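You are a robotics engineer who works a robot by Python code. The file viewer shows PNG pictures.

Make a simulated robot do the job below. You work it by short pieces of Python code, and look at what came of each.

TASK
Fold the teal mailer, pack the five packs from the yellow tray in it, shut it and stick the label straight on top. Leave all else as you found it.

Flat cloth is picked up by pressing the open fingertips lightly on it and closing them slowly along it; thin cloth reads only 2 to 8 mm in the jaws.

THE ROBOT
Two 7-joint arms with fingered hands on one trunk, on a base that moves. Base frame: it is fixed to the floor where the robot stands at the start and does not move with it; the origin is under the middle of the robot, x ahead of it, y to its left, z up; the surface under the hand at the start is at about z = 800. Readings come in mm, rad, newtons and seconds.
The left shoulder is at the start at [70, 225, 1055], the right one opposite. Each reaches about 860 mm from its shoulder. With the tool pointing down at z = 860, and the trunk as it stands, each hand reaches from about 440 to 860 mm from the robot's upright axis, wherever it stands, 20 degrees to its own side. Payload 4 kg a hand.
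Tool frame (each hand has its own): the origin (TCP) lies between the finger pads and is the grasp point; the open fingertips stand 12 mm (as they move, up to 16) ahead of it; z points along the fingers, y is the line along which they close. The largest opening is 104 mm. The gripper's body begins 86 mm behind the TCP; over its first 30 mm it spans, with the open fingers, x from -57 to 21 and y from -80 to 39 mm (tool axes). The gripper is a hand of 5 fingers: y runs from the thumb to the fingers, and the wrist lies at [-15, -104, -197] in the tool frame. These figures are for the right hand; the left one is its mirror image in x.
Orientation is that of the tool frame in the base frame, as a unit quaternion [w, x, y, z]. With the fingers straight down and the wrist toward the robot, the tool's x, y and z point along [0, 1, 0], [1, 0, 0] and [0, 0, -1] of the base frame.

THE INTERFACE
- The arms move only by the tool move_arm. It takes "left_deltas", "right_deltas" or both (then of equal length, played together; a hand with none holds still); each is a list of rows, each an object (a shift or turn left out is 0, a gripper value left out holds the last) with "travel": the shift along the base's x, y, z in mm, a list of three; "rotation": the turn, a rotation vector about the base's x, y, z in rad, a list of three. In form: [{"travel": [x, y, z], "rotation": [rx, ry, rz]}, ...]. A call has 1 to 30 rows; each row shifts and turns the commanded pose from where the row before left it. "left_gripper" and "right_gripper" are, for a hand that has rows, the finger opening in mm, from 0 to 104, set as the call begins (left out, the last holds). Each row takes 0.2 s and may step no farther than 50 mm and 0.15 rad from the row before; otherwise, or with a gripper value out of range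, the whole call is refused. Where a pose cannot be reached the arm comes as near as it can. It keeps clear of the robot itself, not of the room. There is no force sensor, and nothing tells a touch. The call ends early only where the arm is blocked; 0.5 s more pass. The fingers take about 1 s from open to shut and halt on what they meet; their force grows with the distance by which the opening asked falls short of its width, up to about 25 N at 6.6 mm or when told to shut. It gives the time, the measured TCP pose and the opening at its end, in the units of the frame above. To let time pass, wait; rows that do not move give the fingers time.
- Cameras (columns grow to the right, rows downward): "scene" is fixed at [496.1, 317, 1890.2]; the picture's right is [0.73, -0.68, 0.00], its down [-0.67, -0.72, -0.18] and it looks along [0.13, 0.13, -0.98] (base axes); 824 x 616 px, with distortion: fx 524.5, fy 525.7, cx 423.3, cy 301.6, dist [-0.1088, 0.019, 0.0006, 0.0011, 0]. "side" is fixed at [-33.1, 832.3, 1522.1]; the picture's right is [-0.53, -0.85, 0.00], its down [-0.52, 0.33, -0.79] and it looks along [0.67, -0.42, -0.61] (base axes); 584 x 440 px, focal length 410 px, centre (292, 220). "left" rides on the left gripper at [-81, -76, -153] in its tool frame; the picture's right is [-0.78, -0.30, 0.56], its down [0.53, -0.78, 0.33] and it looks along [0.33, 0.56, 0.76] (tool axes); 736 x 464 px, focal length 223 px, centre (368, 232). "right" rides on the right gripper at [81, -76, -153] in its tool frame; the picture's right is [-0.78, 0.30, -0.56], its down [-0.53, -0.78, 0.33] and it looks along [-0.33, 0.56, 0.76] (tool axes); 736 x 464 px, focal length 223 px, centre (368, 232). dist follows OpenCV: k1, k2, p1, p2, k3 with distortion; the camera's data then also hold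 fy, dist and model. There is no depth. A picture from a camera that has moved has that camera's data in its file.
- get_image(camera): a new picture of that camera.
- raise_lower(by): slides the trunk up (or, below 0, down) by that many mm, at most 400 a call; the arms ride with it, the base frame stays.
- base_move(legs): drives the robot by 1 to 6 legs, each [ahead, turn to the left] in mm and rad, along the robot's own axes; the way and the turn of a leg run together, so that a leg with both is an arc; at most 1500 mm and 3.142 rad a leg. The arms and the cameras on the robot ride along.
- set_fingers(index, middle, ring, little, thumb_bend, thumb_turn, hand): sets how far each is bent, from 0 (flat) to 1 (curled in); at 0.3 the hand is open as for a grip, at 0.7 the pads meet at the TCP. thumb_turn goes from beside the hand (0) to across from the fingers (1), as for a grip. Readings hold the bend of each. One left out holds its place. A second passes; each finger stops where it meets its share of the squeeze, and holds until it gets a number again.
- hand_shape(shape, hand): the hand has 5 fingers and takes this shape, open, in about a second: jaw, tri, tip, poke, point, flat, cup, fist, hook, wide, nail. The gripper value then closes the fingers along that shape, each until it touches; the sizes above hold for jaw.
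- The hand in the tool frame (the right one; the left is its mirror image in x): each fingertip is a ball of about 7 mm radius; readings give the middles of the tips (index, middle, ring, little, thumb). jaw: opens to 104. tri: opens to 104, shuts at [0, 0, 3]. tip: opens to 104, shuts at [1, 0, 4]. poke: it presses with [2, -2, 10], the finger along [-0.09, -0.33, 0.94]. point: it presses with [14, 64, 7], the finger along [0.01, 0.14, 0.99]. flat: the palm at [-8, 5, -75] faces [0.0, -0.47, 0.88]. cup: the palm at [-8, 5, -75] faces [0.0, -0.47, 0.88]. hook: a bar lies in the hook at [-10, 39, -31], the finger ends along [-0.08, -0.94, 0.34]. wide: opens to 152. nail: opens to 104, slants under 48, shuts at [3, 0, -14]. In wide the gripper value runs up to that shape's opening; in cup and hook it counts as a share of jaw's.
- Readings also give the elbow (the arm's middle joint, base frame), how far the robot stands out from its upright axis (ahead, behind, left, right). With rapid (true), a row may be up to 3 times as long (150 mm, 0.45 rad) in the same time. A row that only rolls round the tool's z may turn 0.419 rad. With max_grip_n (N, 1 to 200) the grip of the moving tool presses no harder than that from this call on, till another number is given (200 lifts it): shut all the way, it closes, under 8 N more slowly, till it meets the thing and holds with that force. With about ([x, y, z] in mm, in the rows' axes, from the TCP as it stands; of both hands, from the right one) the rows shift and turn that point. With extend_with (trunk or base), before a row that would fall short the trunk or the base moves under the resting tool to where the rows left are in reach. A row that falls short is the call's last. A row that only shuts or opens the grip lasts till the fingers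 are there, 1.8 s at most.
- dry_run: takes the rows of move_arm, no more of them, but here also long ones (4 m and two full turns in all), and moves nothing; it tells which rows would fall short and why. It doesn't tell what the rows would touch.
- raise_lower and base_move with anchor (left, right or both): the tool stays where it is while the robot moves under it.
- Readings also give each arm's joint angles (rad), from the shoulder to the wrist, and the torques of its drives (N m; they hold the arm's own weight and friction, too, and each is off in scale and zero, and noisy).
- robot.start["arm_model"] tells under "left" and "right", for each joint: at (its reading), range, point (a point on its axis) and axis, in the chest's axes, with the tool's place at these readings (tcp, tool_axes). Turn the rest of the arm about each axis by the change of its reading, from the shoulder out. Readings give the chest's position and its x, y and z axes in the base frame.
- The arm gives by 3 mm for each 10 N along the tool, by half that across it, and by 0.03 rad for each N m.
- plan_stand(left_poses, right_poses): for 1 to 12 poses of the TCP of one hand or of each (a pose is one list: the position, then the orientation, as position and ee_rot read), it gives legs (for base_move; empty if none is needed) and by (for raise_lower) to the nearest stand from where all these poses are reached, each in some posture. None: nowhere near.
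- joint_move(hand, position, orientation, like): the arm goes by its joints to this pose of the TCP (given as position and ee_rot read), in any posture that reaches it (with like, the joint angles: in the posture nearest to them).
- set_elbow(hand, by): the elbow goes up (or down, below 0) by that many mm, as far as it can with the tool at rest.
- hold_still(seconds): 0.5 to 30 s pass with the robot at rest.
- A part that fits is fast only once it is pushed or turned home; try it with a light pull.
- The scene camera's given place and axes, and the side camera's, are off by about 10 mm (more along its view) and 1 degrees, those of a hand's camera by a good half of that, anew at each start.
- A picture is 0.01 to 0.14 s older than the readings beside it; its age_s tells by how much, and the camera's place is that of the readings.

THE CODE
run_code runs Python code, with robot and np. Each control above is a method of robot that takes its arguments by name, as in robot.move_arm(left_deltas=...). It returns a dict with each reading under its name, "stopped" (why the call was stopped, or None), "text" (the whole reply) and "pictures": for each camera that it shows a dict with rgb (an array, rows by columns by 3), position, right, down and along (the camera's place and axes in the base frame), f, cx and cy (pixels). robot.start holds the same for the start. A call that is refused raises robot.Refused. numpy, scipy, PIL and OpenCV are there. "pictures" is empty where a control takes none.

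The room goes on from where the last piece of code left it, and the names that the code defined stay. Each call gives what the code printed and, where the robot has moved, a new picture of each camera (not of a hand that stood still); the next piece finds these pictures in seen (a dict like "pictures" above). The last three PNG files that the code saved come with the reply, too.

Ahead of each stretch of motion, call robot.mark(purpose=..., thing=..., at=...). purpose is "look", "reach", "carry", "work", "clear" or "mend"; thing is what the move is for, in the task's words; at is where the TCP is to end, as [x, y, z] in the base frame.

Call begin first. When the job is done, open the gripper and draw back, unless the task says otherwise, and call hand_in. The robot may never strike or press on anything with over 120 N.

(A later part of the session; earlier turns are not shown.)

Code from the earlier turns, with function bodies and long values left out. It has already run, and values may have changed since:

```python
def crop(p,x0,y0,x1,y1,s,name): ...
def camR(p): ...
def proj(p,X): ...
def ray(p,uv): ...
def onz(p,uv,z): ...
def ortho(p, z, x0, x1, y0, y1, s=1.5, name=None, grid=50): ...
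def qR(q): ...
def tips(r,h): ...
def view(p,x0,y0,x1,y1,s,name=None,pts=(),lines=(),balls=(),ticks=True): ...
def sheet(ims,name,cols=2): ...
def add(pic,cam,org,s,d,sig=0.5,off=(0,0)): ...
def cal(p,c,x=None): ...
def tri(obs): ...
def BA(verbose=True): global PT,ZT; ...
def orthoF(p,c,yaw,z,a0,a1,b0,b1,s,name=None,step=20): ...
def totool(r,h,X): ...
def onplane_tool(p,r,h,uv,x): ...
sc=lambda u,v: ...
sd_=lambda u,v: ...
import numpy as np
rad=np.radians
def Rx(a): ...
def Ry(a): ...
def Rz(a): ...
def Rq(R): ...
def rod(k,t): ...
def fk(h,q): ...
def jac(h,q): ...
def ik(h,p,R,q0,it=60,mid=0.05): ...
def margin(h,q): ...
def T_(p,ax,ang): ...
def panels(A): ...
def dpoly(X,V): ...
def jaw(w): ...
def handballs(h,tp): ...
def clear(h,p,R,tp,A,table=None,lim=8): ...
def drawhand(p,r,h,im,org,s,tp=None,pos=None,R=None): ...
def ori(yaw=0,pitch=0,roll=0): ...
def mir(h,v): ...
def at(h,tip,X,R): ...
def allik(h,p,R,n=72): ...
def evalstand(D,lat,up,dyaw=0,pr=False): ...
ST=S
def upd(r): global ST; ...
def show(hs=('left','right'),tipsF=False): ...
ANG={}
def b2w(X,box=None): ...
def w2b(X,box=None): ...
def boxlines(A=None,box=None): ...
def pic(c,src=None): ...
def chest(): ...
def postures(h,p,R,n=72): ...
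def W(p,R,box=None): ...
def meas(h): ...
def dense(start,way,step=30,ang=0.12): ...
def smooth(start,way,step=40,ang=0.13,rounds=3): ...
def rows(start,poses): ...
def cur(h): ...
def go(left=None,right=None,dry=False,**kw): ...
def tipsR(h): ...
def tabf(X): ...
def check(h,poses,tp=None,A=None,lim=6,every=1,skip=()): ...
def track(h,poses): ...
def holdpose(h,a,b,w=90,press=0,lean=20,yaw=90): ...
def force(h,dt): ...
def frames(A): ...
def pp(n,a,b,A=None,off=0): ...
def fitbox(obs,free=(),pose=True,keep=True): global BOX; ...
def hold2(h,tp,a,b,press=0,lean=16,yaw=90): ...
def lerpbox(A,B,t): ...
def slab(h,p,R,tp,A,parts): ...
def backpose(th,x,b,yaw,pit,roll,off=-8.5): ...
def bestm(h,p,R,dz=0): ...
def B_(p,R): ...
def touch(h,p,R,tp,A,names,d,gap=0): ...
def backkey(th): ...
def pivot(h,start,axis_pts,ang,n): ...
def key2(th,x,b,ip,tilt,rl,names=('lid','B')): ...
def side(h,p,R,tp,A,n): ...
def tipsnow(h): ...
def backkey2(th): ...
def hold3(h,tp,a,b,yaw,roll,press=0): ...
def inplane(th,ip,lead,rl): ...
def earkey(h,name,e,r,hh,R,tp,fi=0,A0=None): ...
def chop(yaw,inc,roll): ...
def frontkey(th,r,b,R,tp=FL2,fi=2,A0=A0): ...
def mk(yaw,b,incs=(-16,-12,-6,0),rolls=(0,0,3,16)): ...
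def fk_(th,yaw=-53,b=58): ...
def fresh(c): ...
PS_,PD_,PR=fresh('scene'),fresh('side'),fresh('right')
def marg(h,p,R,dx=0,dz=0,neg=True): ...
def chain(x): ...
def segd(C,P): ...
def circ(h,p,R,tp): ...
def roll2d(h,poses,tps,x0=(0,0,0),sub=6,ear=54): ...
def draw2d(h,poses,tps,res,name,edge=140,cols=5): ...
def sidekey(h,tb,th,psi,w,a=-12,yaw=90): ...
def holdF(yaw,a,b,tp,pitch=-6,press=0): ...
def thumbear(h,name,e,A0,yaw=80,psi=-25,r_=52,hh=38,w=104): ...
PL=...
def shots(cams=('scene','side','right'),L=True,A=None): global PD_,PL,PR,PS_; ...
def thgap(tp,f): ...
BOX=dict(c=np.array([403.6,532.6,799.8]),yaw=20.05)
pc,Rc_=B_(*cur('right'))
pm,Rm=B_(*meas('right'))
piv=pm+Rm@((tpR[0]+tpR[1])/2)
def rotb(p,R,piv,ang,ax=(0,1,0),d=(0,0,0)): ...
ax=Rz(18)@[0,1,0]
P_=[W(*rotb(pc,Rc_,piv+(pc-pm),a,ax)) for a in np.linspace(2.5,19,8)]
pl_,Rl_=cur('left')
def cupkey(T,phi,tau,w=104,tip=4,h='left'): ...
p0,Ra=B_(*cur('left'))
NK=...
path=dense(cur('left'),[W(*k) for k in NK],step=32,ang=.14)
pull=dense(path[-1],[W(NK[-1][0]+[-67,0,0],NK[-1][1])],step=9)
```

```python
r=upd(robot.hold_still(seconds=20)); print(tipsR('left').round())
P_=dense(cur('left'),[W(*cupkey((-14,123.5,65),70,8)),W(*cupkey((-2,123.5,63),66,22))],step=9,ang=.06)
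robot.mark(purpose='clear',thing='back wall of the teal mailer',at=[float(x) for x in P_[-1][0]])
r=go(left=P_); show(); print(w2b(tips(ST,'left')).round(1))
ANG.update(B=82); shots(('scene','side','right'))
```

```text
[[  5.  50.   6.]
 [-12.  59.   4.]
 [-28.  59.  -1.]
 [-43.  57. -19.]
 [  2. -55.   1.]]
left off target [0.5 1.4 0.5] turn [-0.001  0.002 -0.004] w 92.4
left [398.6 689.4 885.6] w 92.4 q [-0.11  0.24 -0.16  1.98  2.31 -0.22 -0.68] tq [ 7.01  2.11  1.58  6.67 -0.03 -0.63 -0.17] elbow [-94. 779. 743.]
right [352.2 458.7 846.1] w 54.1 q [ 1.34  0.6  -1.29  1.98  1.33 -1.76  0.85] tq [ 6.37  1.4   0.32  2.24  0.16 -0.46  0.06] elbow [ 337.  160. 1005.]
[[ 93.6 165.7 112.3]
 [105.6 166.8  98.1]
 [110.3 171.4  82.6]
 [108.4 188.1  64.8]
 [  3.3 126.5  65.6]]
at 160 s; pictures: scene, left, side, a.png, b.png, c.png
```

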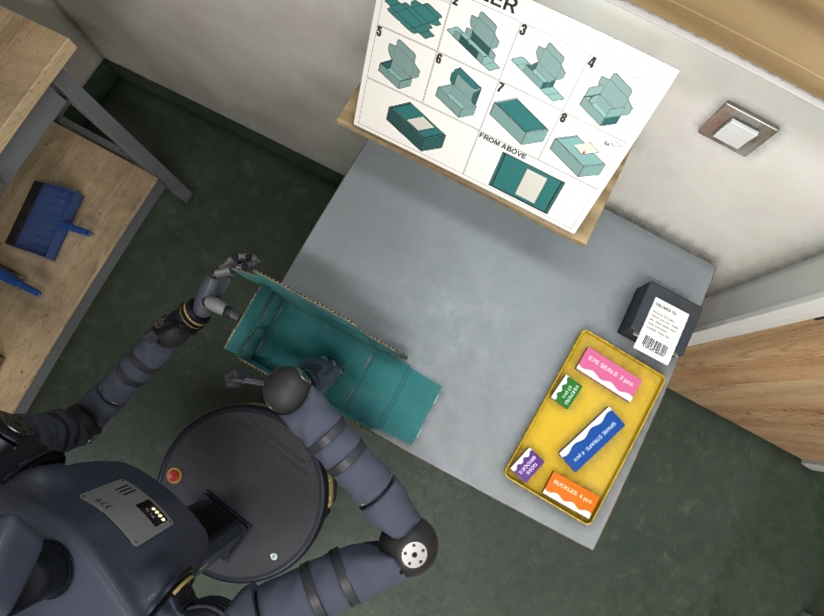

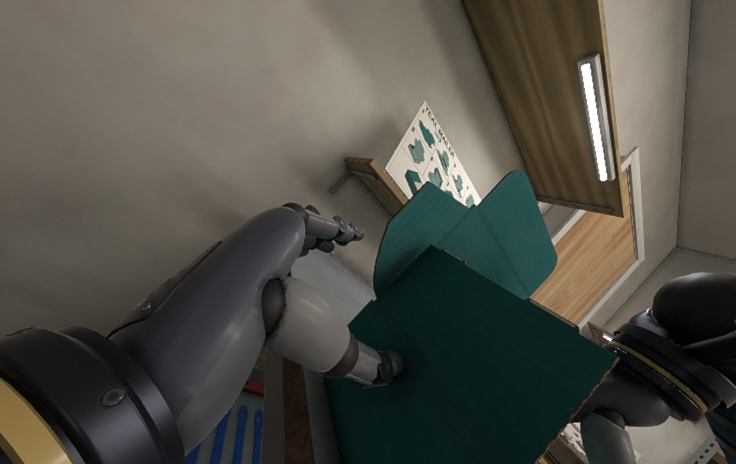

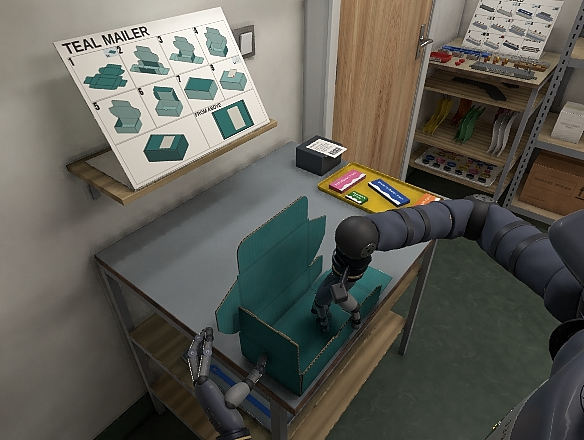

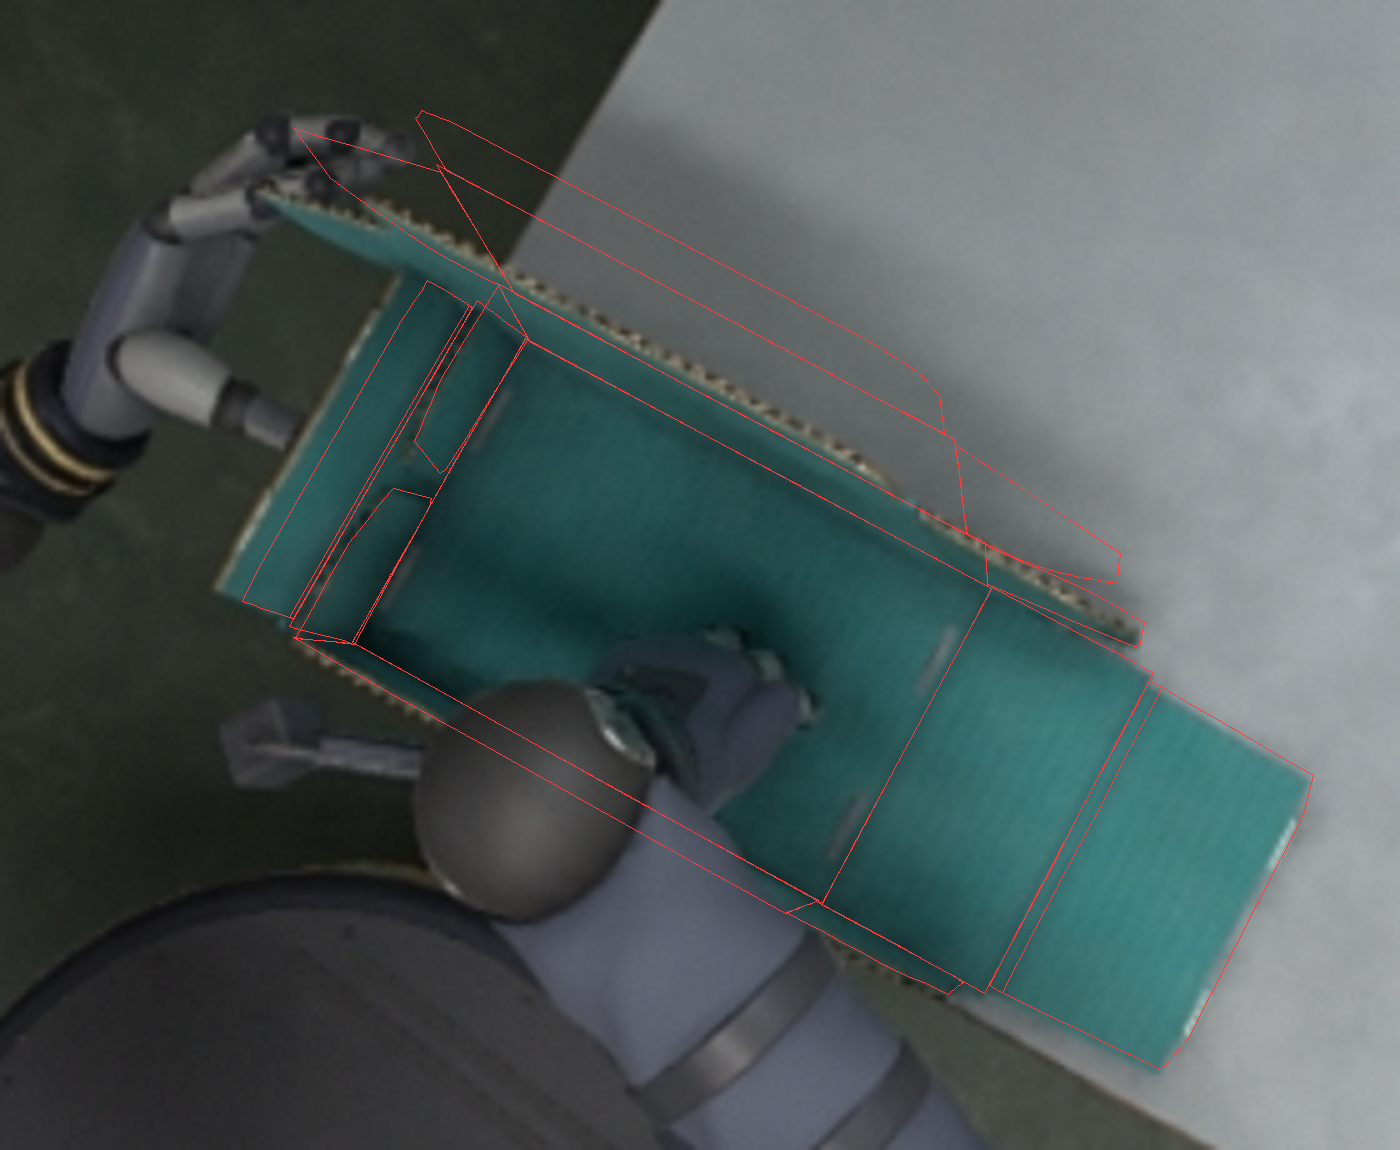

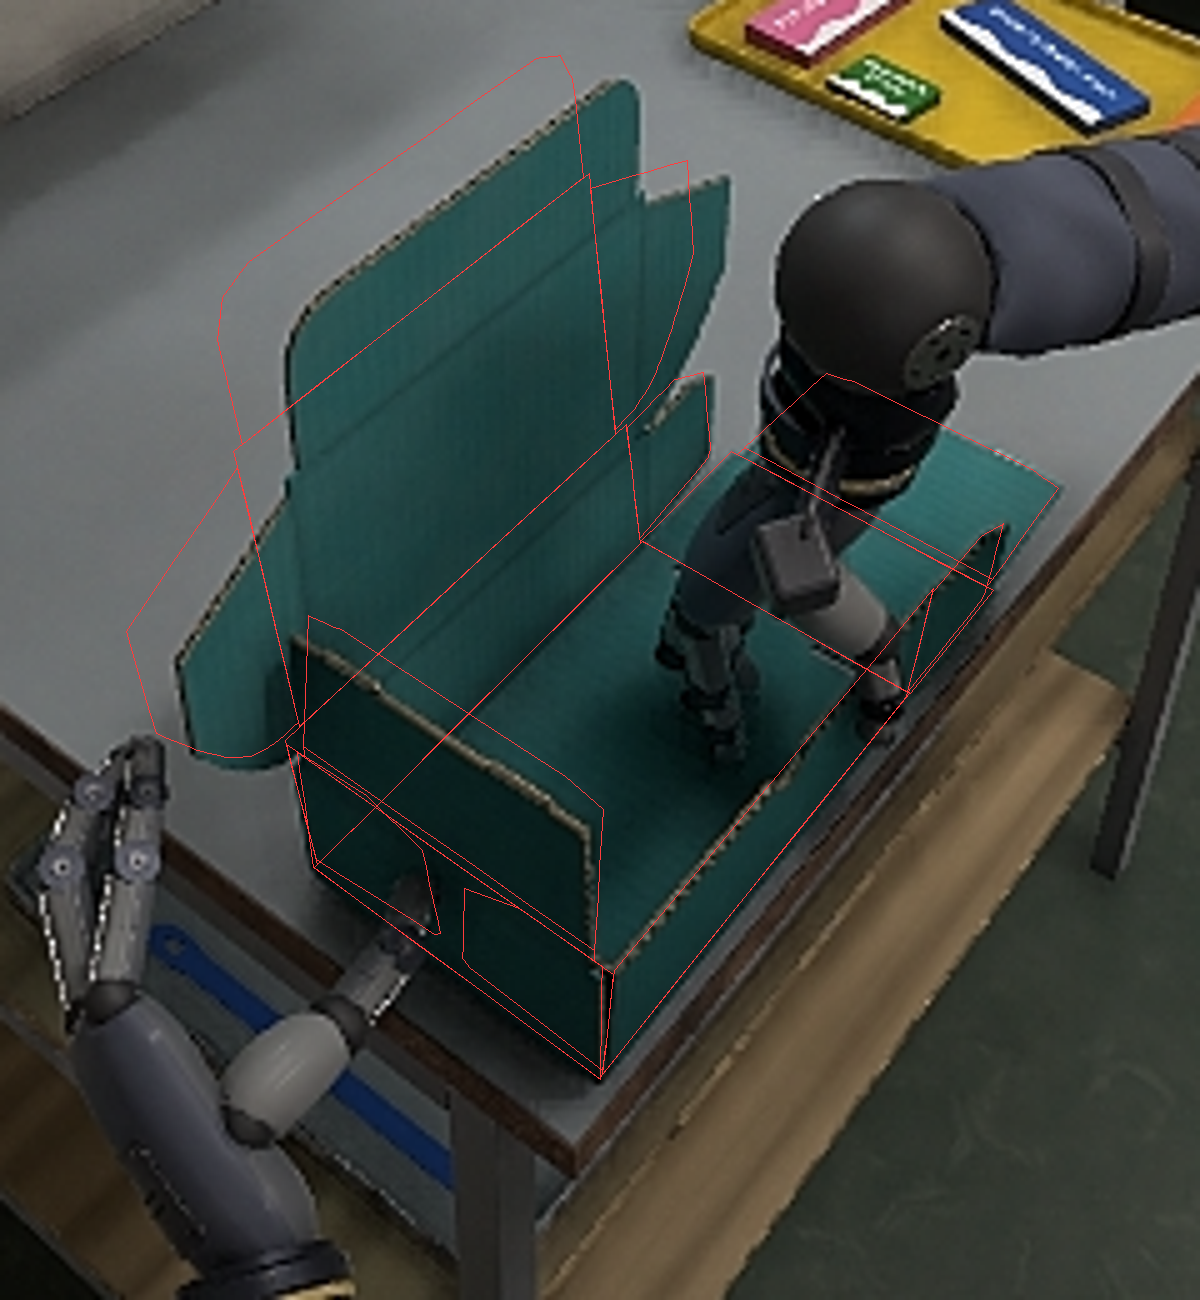

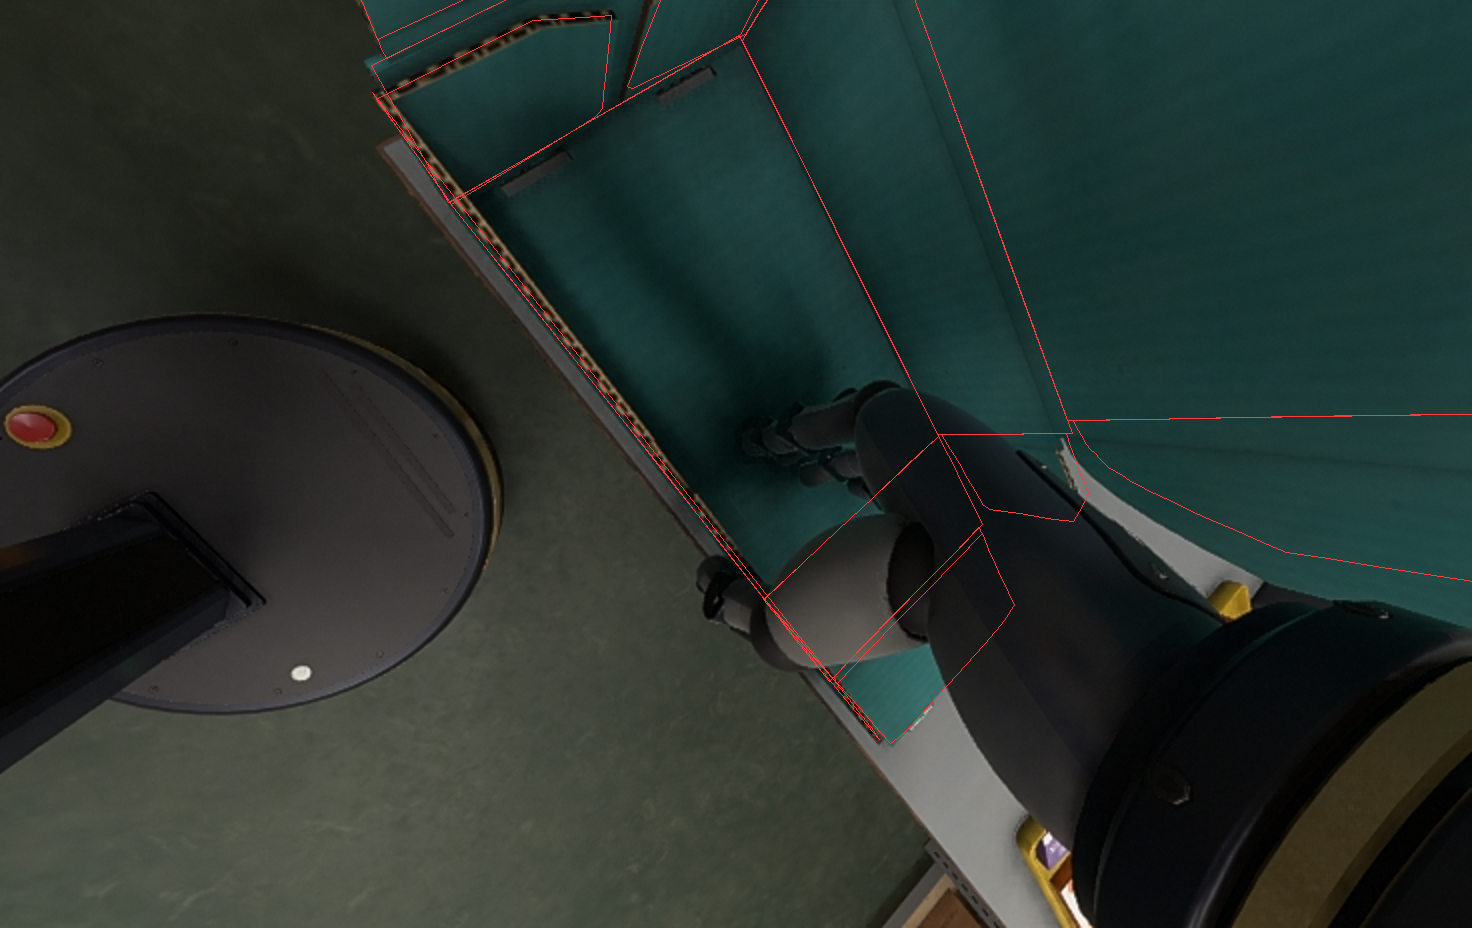

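```python
ANG.update(B=89,lid=1.5,dL=7,oL=88.5,sL=0,iL=0)
PA=dense(cur('left'),[W(*cupkey((-6,123.5,62),45,27)),W(*cupkey((-11,123.5,61),22,18)),W(*cupkey((-14,123.5,60),4,8))],step=32,ang=.14)
check('left',PA,jaw(104),ANG,lim=10,skip=[('th',n) for n in('oL','sL','eBL','eFL','iL')]); print(len(PA))
WL=62
SK=[(123,60,3),(123,59,-5),(122.5,56,-15),(122,52,-26),(121.5,47,-37),(121.5,44,-48),(121,42,-59),(121,41,-68)]
PS2=[sidekey('left',*k,WL,a=-14) for k in SK]
def hh_gap(pl,tl,pr,tr):
    _,X,r=handballs('left',tl); _,Y,s=handballs('right',tr); X=pl[0]+X@pl[1].T; Y=pr[0]+Y@pr[1].T
    return (np.linalg.norm(X[:,None]-Y[None],axis=2)-r[:,None]-s[None]).min()
print([round(hh_gap(W(*k),jaw(WL),meas('right'),tipsR('right'))) for k in PS2])
for k in PS2: print((k[0]+k[1]@mir('left',jaw(WL)[1])).round(),end=' ')
PB=dense(PA[-1],[W(*k) for k in PS2],step=14,ang=.09)
t=robot.dry_run(left_deltas=rows(cur('left'),PA+PB))['text'] if len(PA+PB)<=30 else robot.dry_run(left_deltas=rows(cur('left'),PA+PB[1::2]))['text']; print(len(PB),t[:150]); track('left',PA+PB)
```

```text
1 [(5.6, 'f0', 'dL')]
2 [(2.6, 'f0', 'dL'), (8.4, 'f1', 'dL')]
3 [(-0.9, 'f1', 'dL'), (2.9, 'f0', 'dL')]
4 [(-3.7, 'f1', 'dL'), (3.0, 'f2', 'dL')]
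5 [(-6.2, 'f2', 'dL'), (5.5, 'f1', 'dL')]
6 [(-0.4, 'f2', 'dL'), (6.0, 'f3', 'dL')]
7 [(1.9, 'f3', 'dL'), (9.9, 'f2', 'dL')]
8 [(8.7, 'f3', 'dL')]
10
[106, 100, 96, 89, 75, 65, 56, 45]
[ -3. 125. 137.] [ -3. 115. 136.] [ -3. 101. 130.] [ -3.  87. 121.] [ -3.  74. 108.] [-3. 63. 94.] [-3. 54. 80.] [-3. 49. 68.] 20 every row is in reach
left fingertips at the last pose, as now bent (base frame): [[374.0, 557.0, 874.0], [391.0, 559.0, 875.0], [406.0, 566.0, 879.0]
left end q [ 0.6   0.48 -0.46  1.95  1.43 -1.34 -0.57] least margin 0.25 elbow [ 84. 889. 831.]
at 162 s; pictures: scene, side
```

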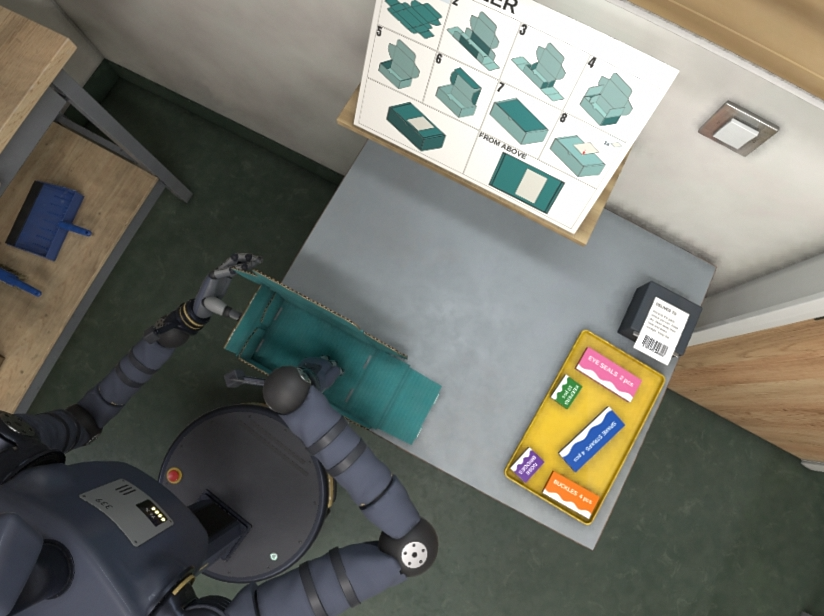

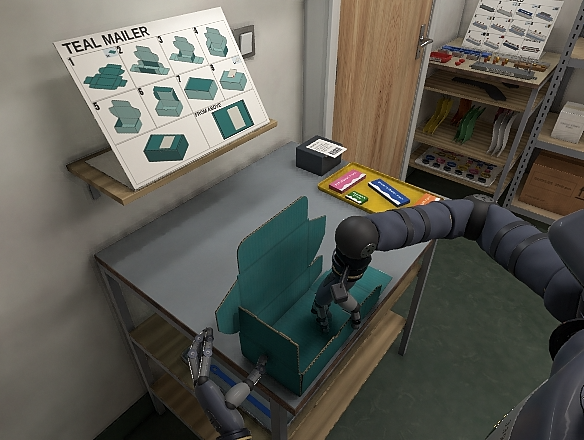

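```python
PA=dense(cur('left'),[W(*cupkey((-16,123.5,62),58,32)),W(*cupkey((-24,123.5,61),38,30)),W(*cupkey((-20,123.5,61),18,18)),W(*cupkey((-15,123.5,60),3,7))],step=32,ang=.14)
bad=[c for p,R in PA for c in clear('left',*B_(p,R),jaw(104),ANG,tabf,7) if c[1]!='th']; print(bad,len(PA))
t=robot.dry_run(left_deltas=rows(cur('left'),PA))['text']; print(t[:80])
if not bad and t.startswith('every'):
    PB=dense(PA[-1],[W(*k) for k in PS2],step=14,ang=.09)
    robot.mark(purpose='work',thing='left side wall of the teal mailer',at=[float(x) for x in PB[-1][0]])
    r=go(left=PA); 
    if not r.get('stopped'):
        r=go(left=PB[:14],left_gripper=WL); show(); print(w2b(tips(ST,'left')).round(1))
        ANG.update(oL=90,sL=43,iL=43); shots(('left','side','right'))
```

```text
[(7.0, 'f2', 'dL')] 11
every row is in reach
left fingertips at the last pose, as now bent (base frame)
at 165 s; pictures: scene, side
```

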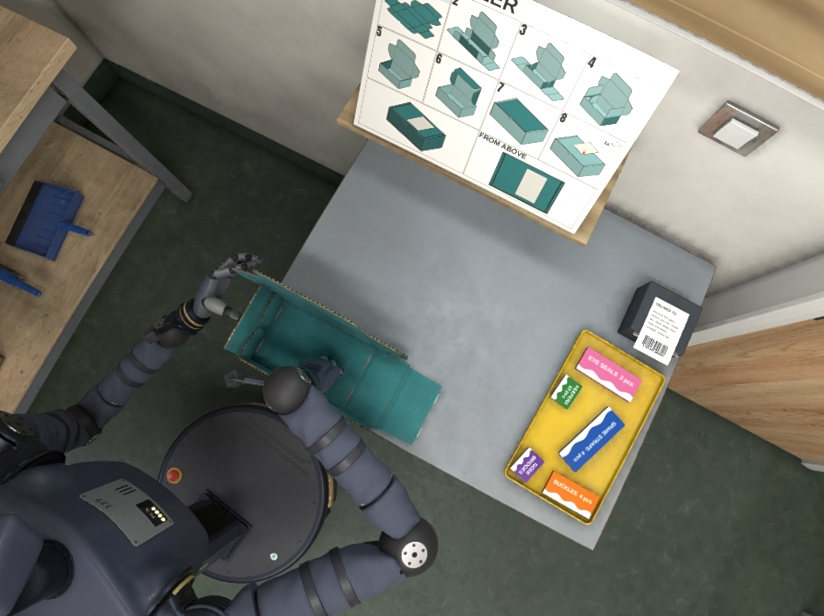

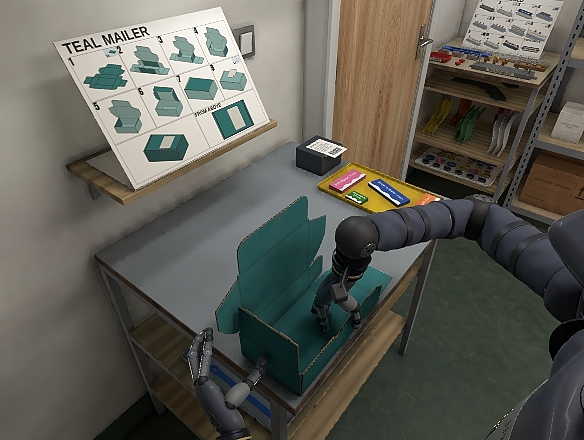

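```python
PB=dense(PA[-1],[W(*k) for k in PS2],step=14,ang=.09)
robot.mark(purpose='work',thing='left side wall of the teal mailer',at=[float(x) for x in PB[-1][0]])
r=go(left=PA)
if not r.get('stopped'):
    r=go(left=PB[:15],left_gripper=WL); show(); print(w2b(tips(ST,'left')).round(1))
    ANG.update(oL=90,sL=43,iL=43); shots(('left','side','right'))
```

```text
left off target [-0.2  0.  -2. ] turn [ 0.    -0.005  0.   ] w 93.5
left off target [0.1 2.6 3.5] turn [-0.    -0.001  0.001] w 55.9
left [358.3 618.8 875.2] w 55.9 q [ 0.47  0.64 -0.44  1.92  1.83 -1.   -0.88] tq [ 9.51  2.48  2.55  3.62  0.38  0.52 -0.2 ] elbow [ 32. 923. 832.]
right [351.8 459.  846.1] w 54.1 q [ 1.34  0.6  -1.29  1.98  1.33 -1.76  0.85] tq [ 6.24  0.72  0.37  2.15  0.24 -0.29  0.02] elbow [ 336.  160. 1007.]
[[-19.1  67.4  97.2]
 [ -2.3  66.4  98.1]
 [ 15.4  73.   97.4]
 [ 28.2  79.9 106.6]
 [-13.3 120.   51.9]]
at 171 s; pictures: scene, left, side, a.png, b.png, c.png
```

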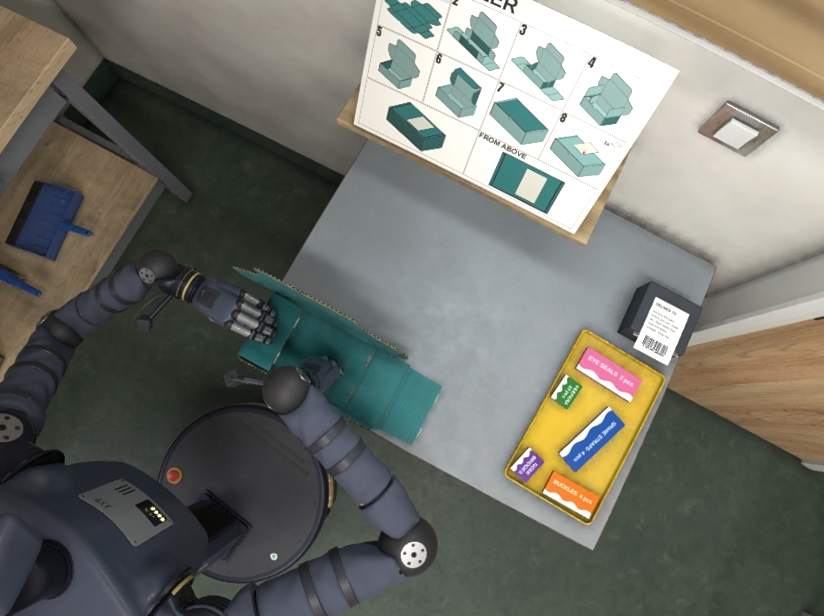

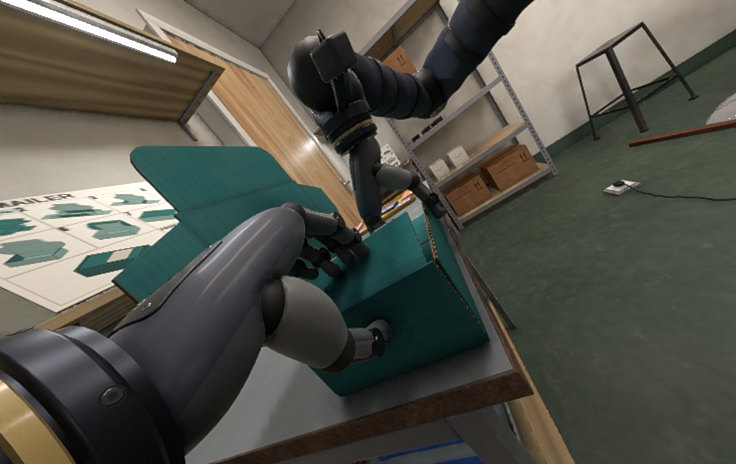

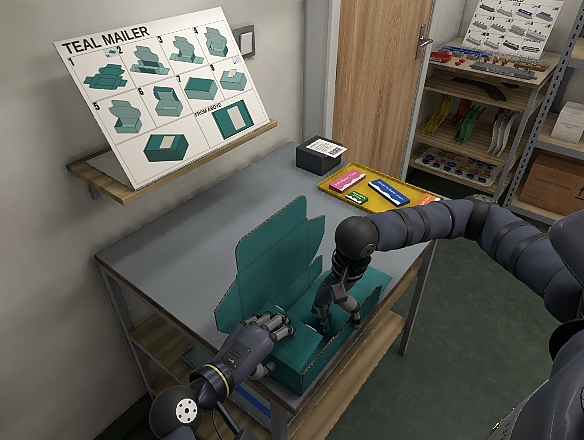

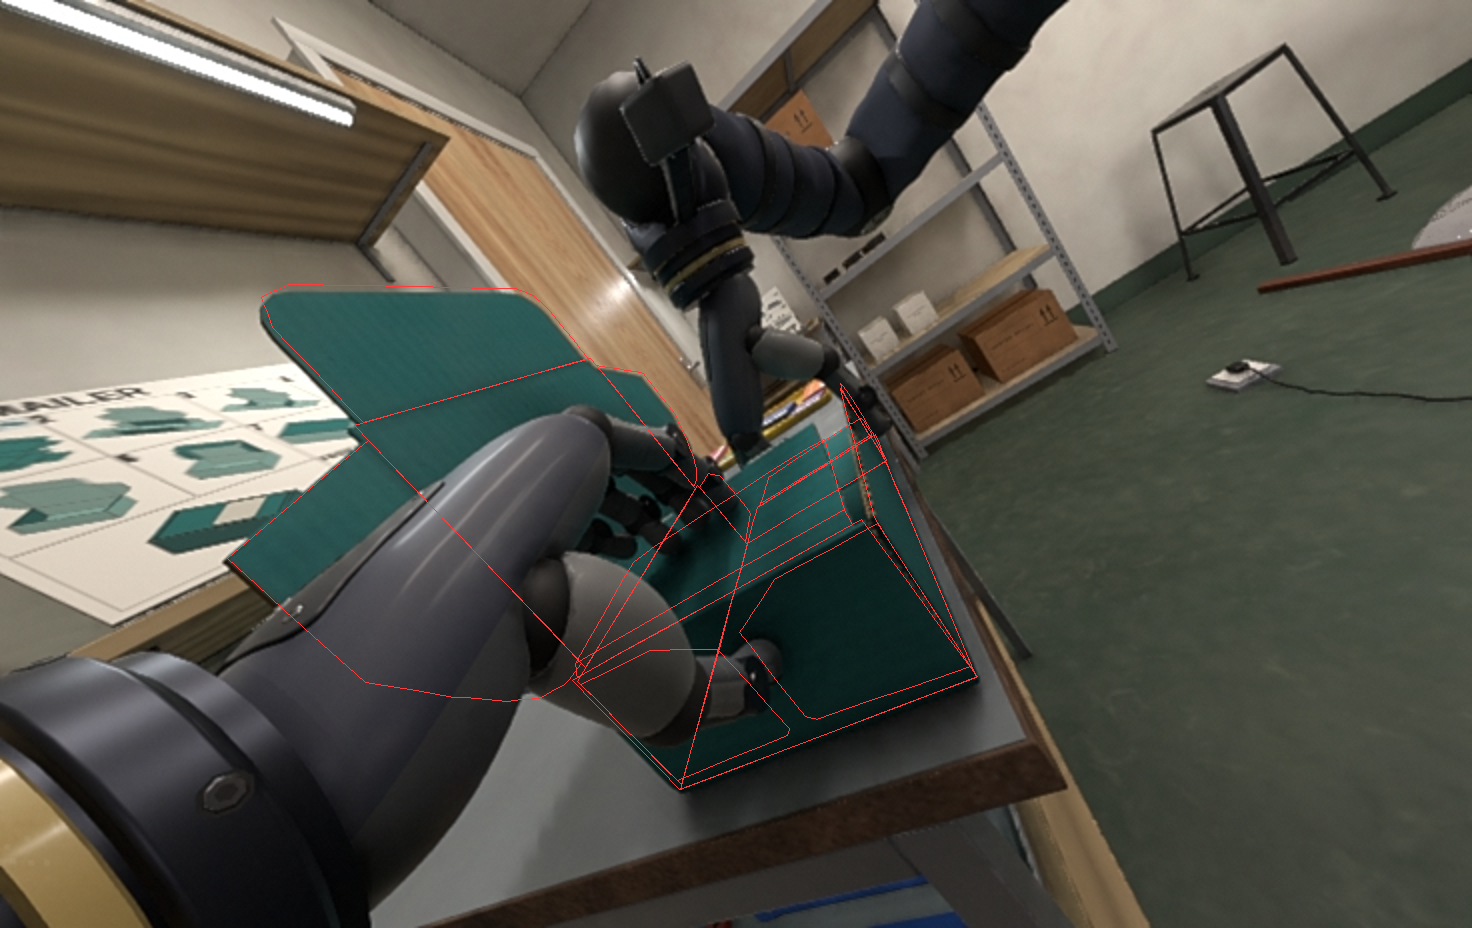

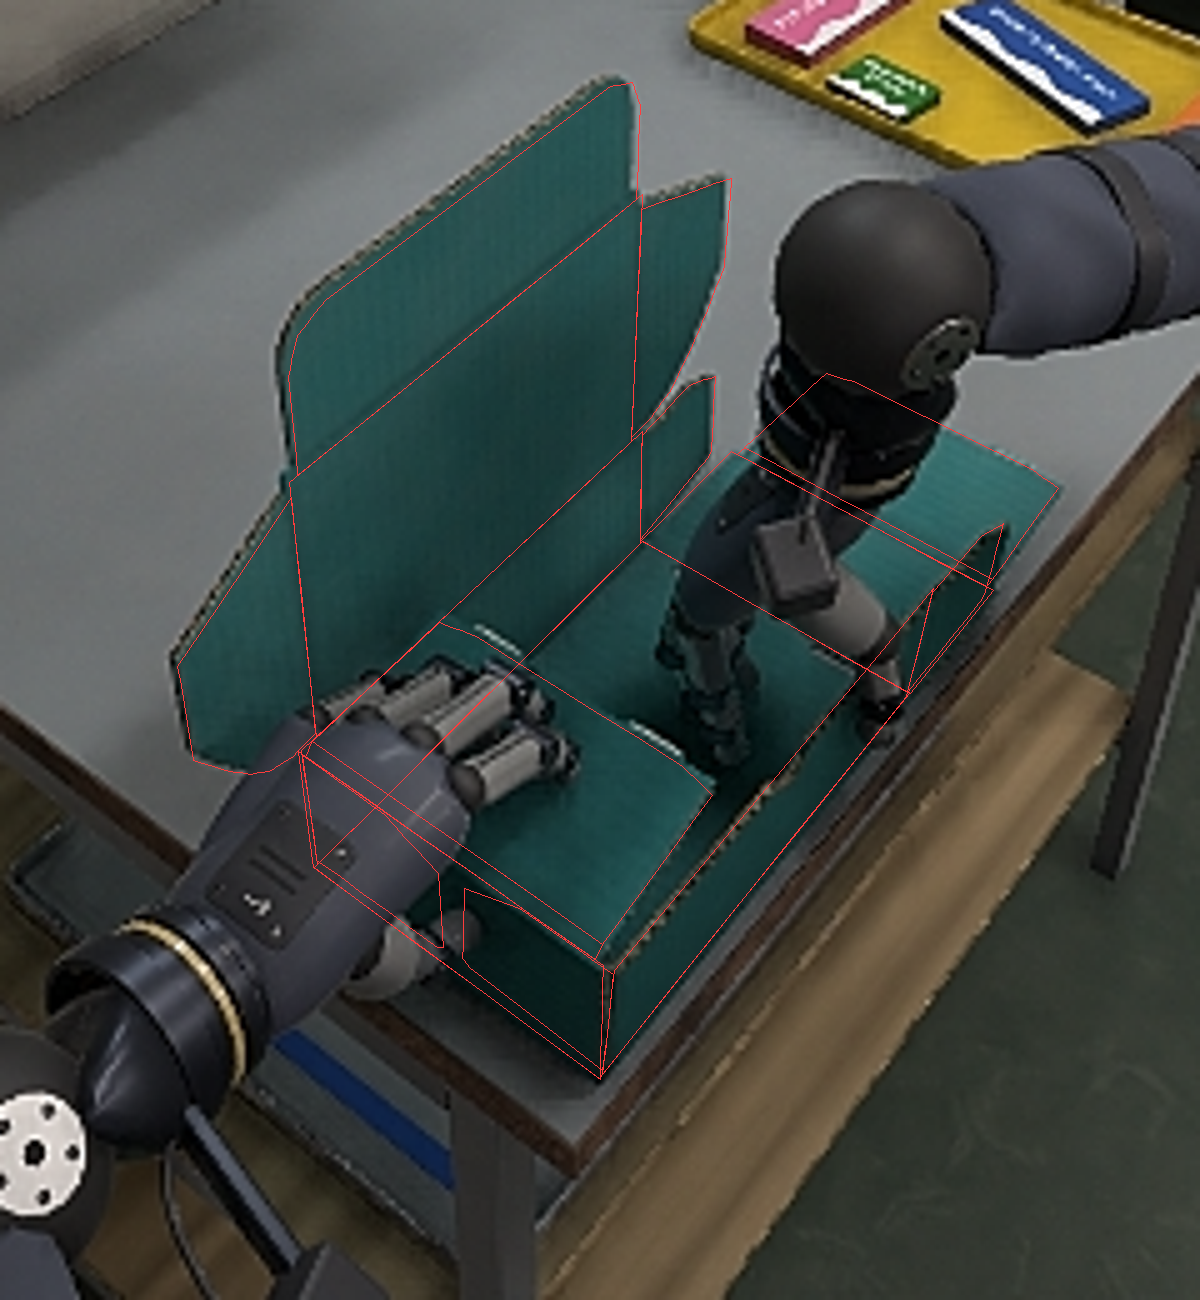

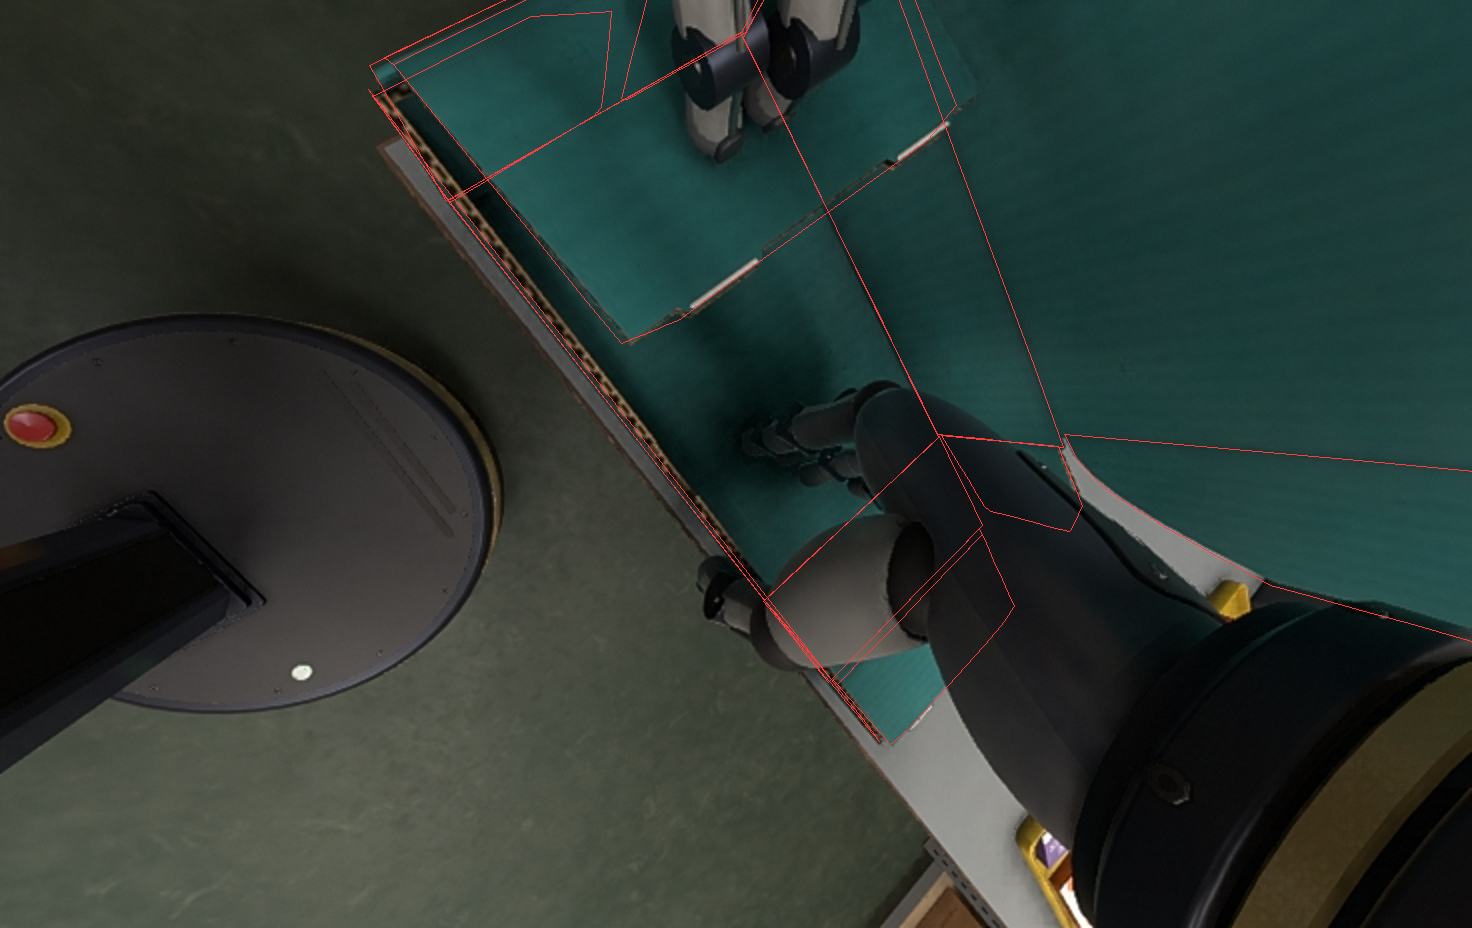

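```python
view(PR,170,0,270,90,12,'a.png'); view(PL,390,200,470,300,12,'b.png'); print(tipsR('left').round(1),ST['left_bend'])
```

```text
[[  6.1  36.2   3.3]
 [-10.7  37.6   3.3]
 [-28.4  32.2  -0.5]
 [-41.2  33.3 -12. ]
 [  0.3 -33.2   1.7]] [0.48, 0.47, 0.51, 0.52, 0.5, 1.0]
at 171 s; pictures: a.png, b.png
```

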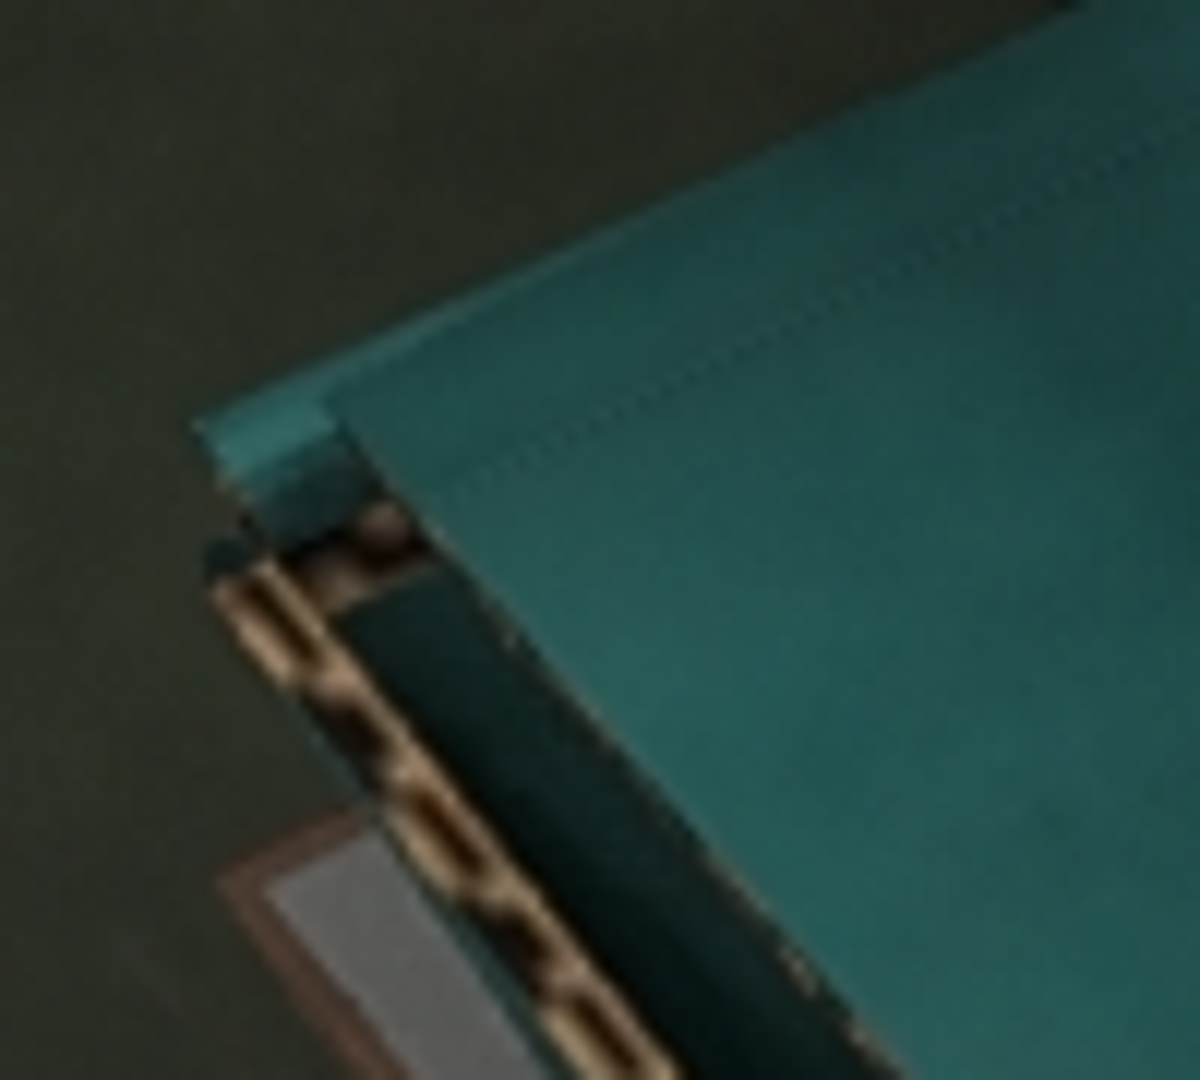

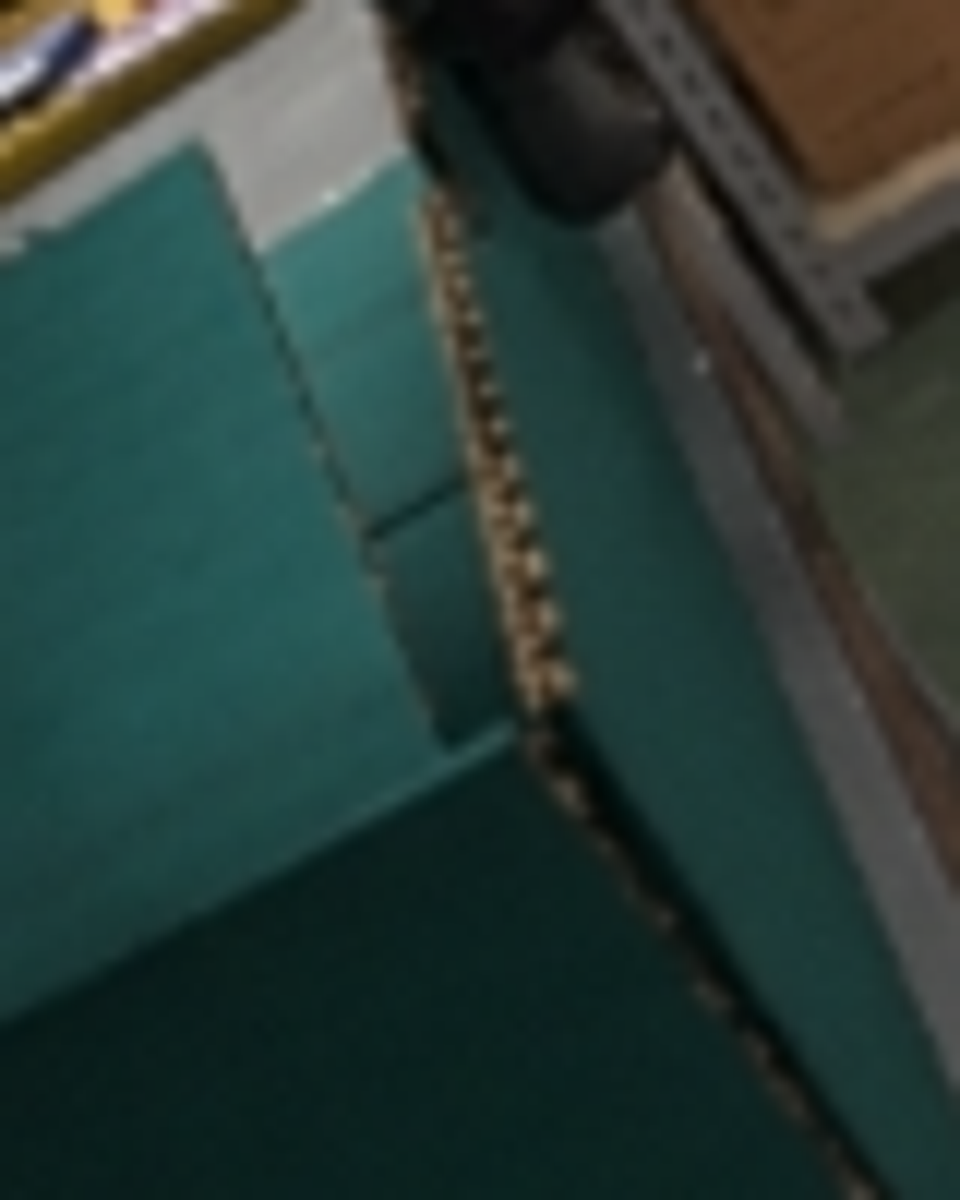

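```python
P1_=dense(cur('left'),[W(*sidekey('left',*k,WL,a=-14)) for k in((122.5,41,-60),(123,39,-73))],step=14,ang=.09)
P2_=dense(P1_[-1],[W(*sidekey('left',122,36,-83,32,a=-14))],step=12,ang=.1); print(len(P1_),len(P2_))
robot.mark(purpose='work',thing='left side wall of the teal mailer',at=[float(x) for x in P2_[-1][0]])
r=go(left=P1_)
if not r.get('stopped'):
    r=go(left=P2_,left_gripper=32); show(); print(w2b(tips(ST,'left')).round(1))
    ANG.update(oL=90,sL=85,iL=62); shots(('left','side','right'))
```

```text
6 2
left off target [1.  2.6 0.1] turn [ 0.003 -0.002  0.002] w 56.8
left off target [ 0.8 -0.5  1.2] turn [-0.003 -0.003  0.001] w 46.8
left [357.5 619.8 842.6] w 46.8 q [ 0.86  0.61 -0.78  1.94  1.42 -1.32 -0.41] tq [13.45  2.69  5.77  2.41  0.07  0.07 -0.05] elbow [115. 928. 896.]
right [352.1 458.4 846. ] w 54.1 q [ 1.34  0.6  -1.29  1.98  1.33 -1.75  0.85] tq [ 6.32  1.37  0.32  2.    0.16 -0.53  0.03] elbow [ 336.  160. 1007.]
[[-19.3  65.   43.1]
 [ -2.   63.6  42.7]
 [ 14.4  67.7  46. ]
 [ 27.8  67.5  58.7]
 [-13.4 122.8  37.1]]
at 174 s; pictures: scene, left, side, a.png, b.png, c.png
```

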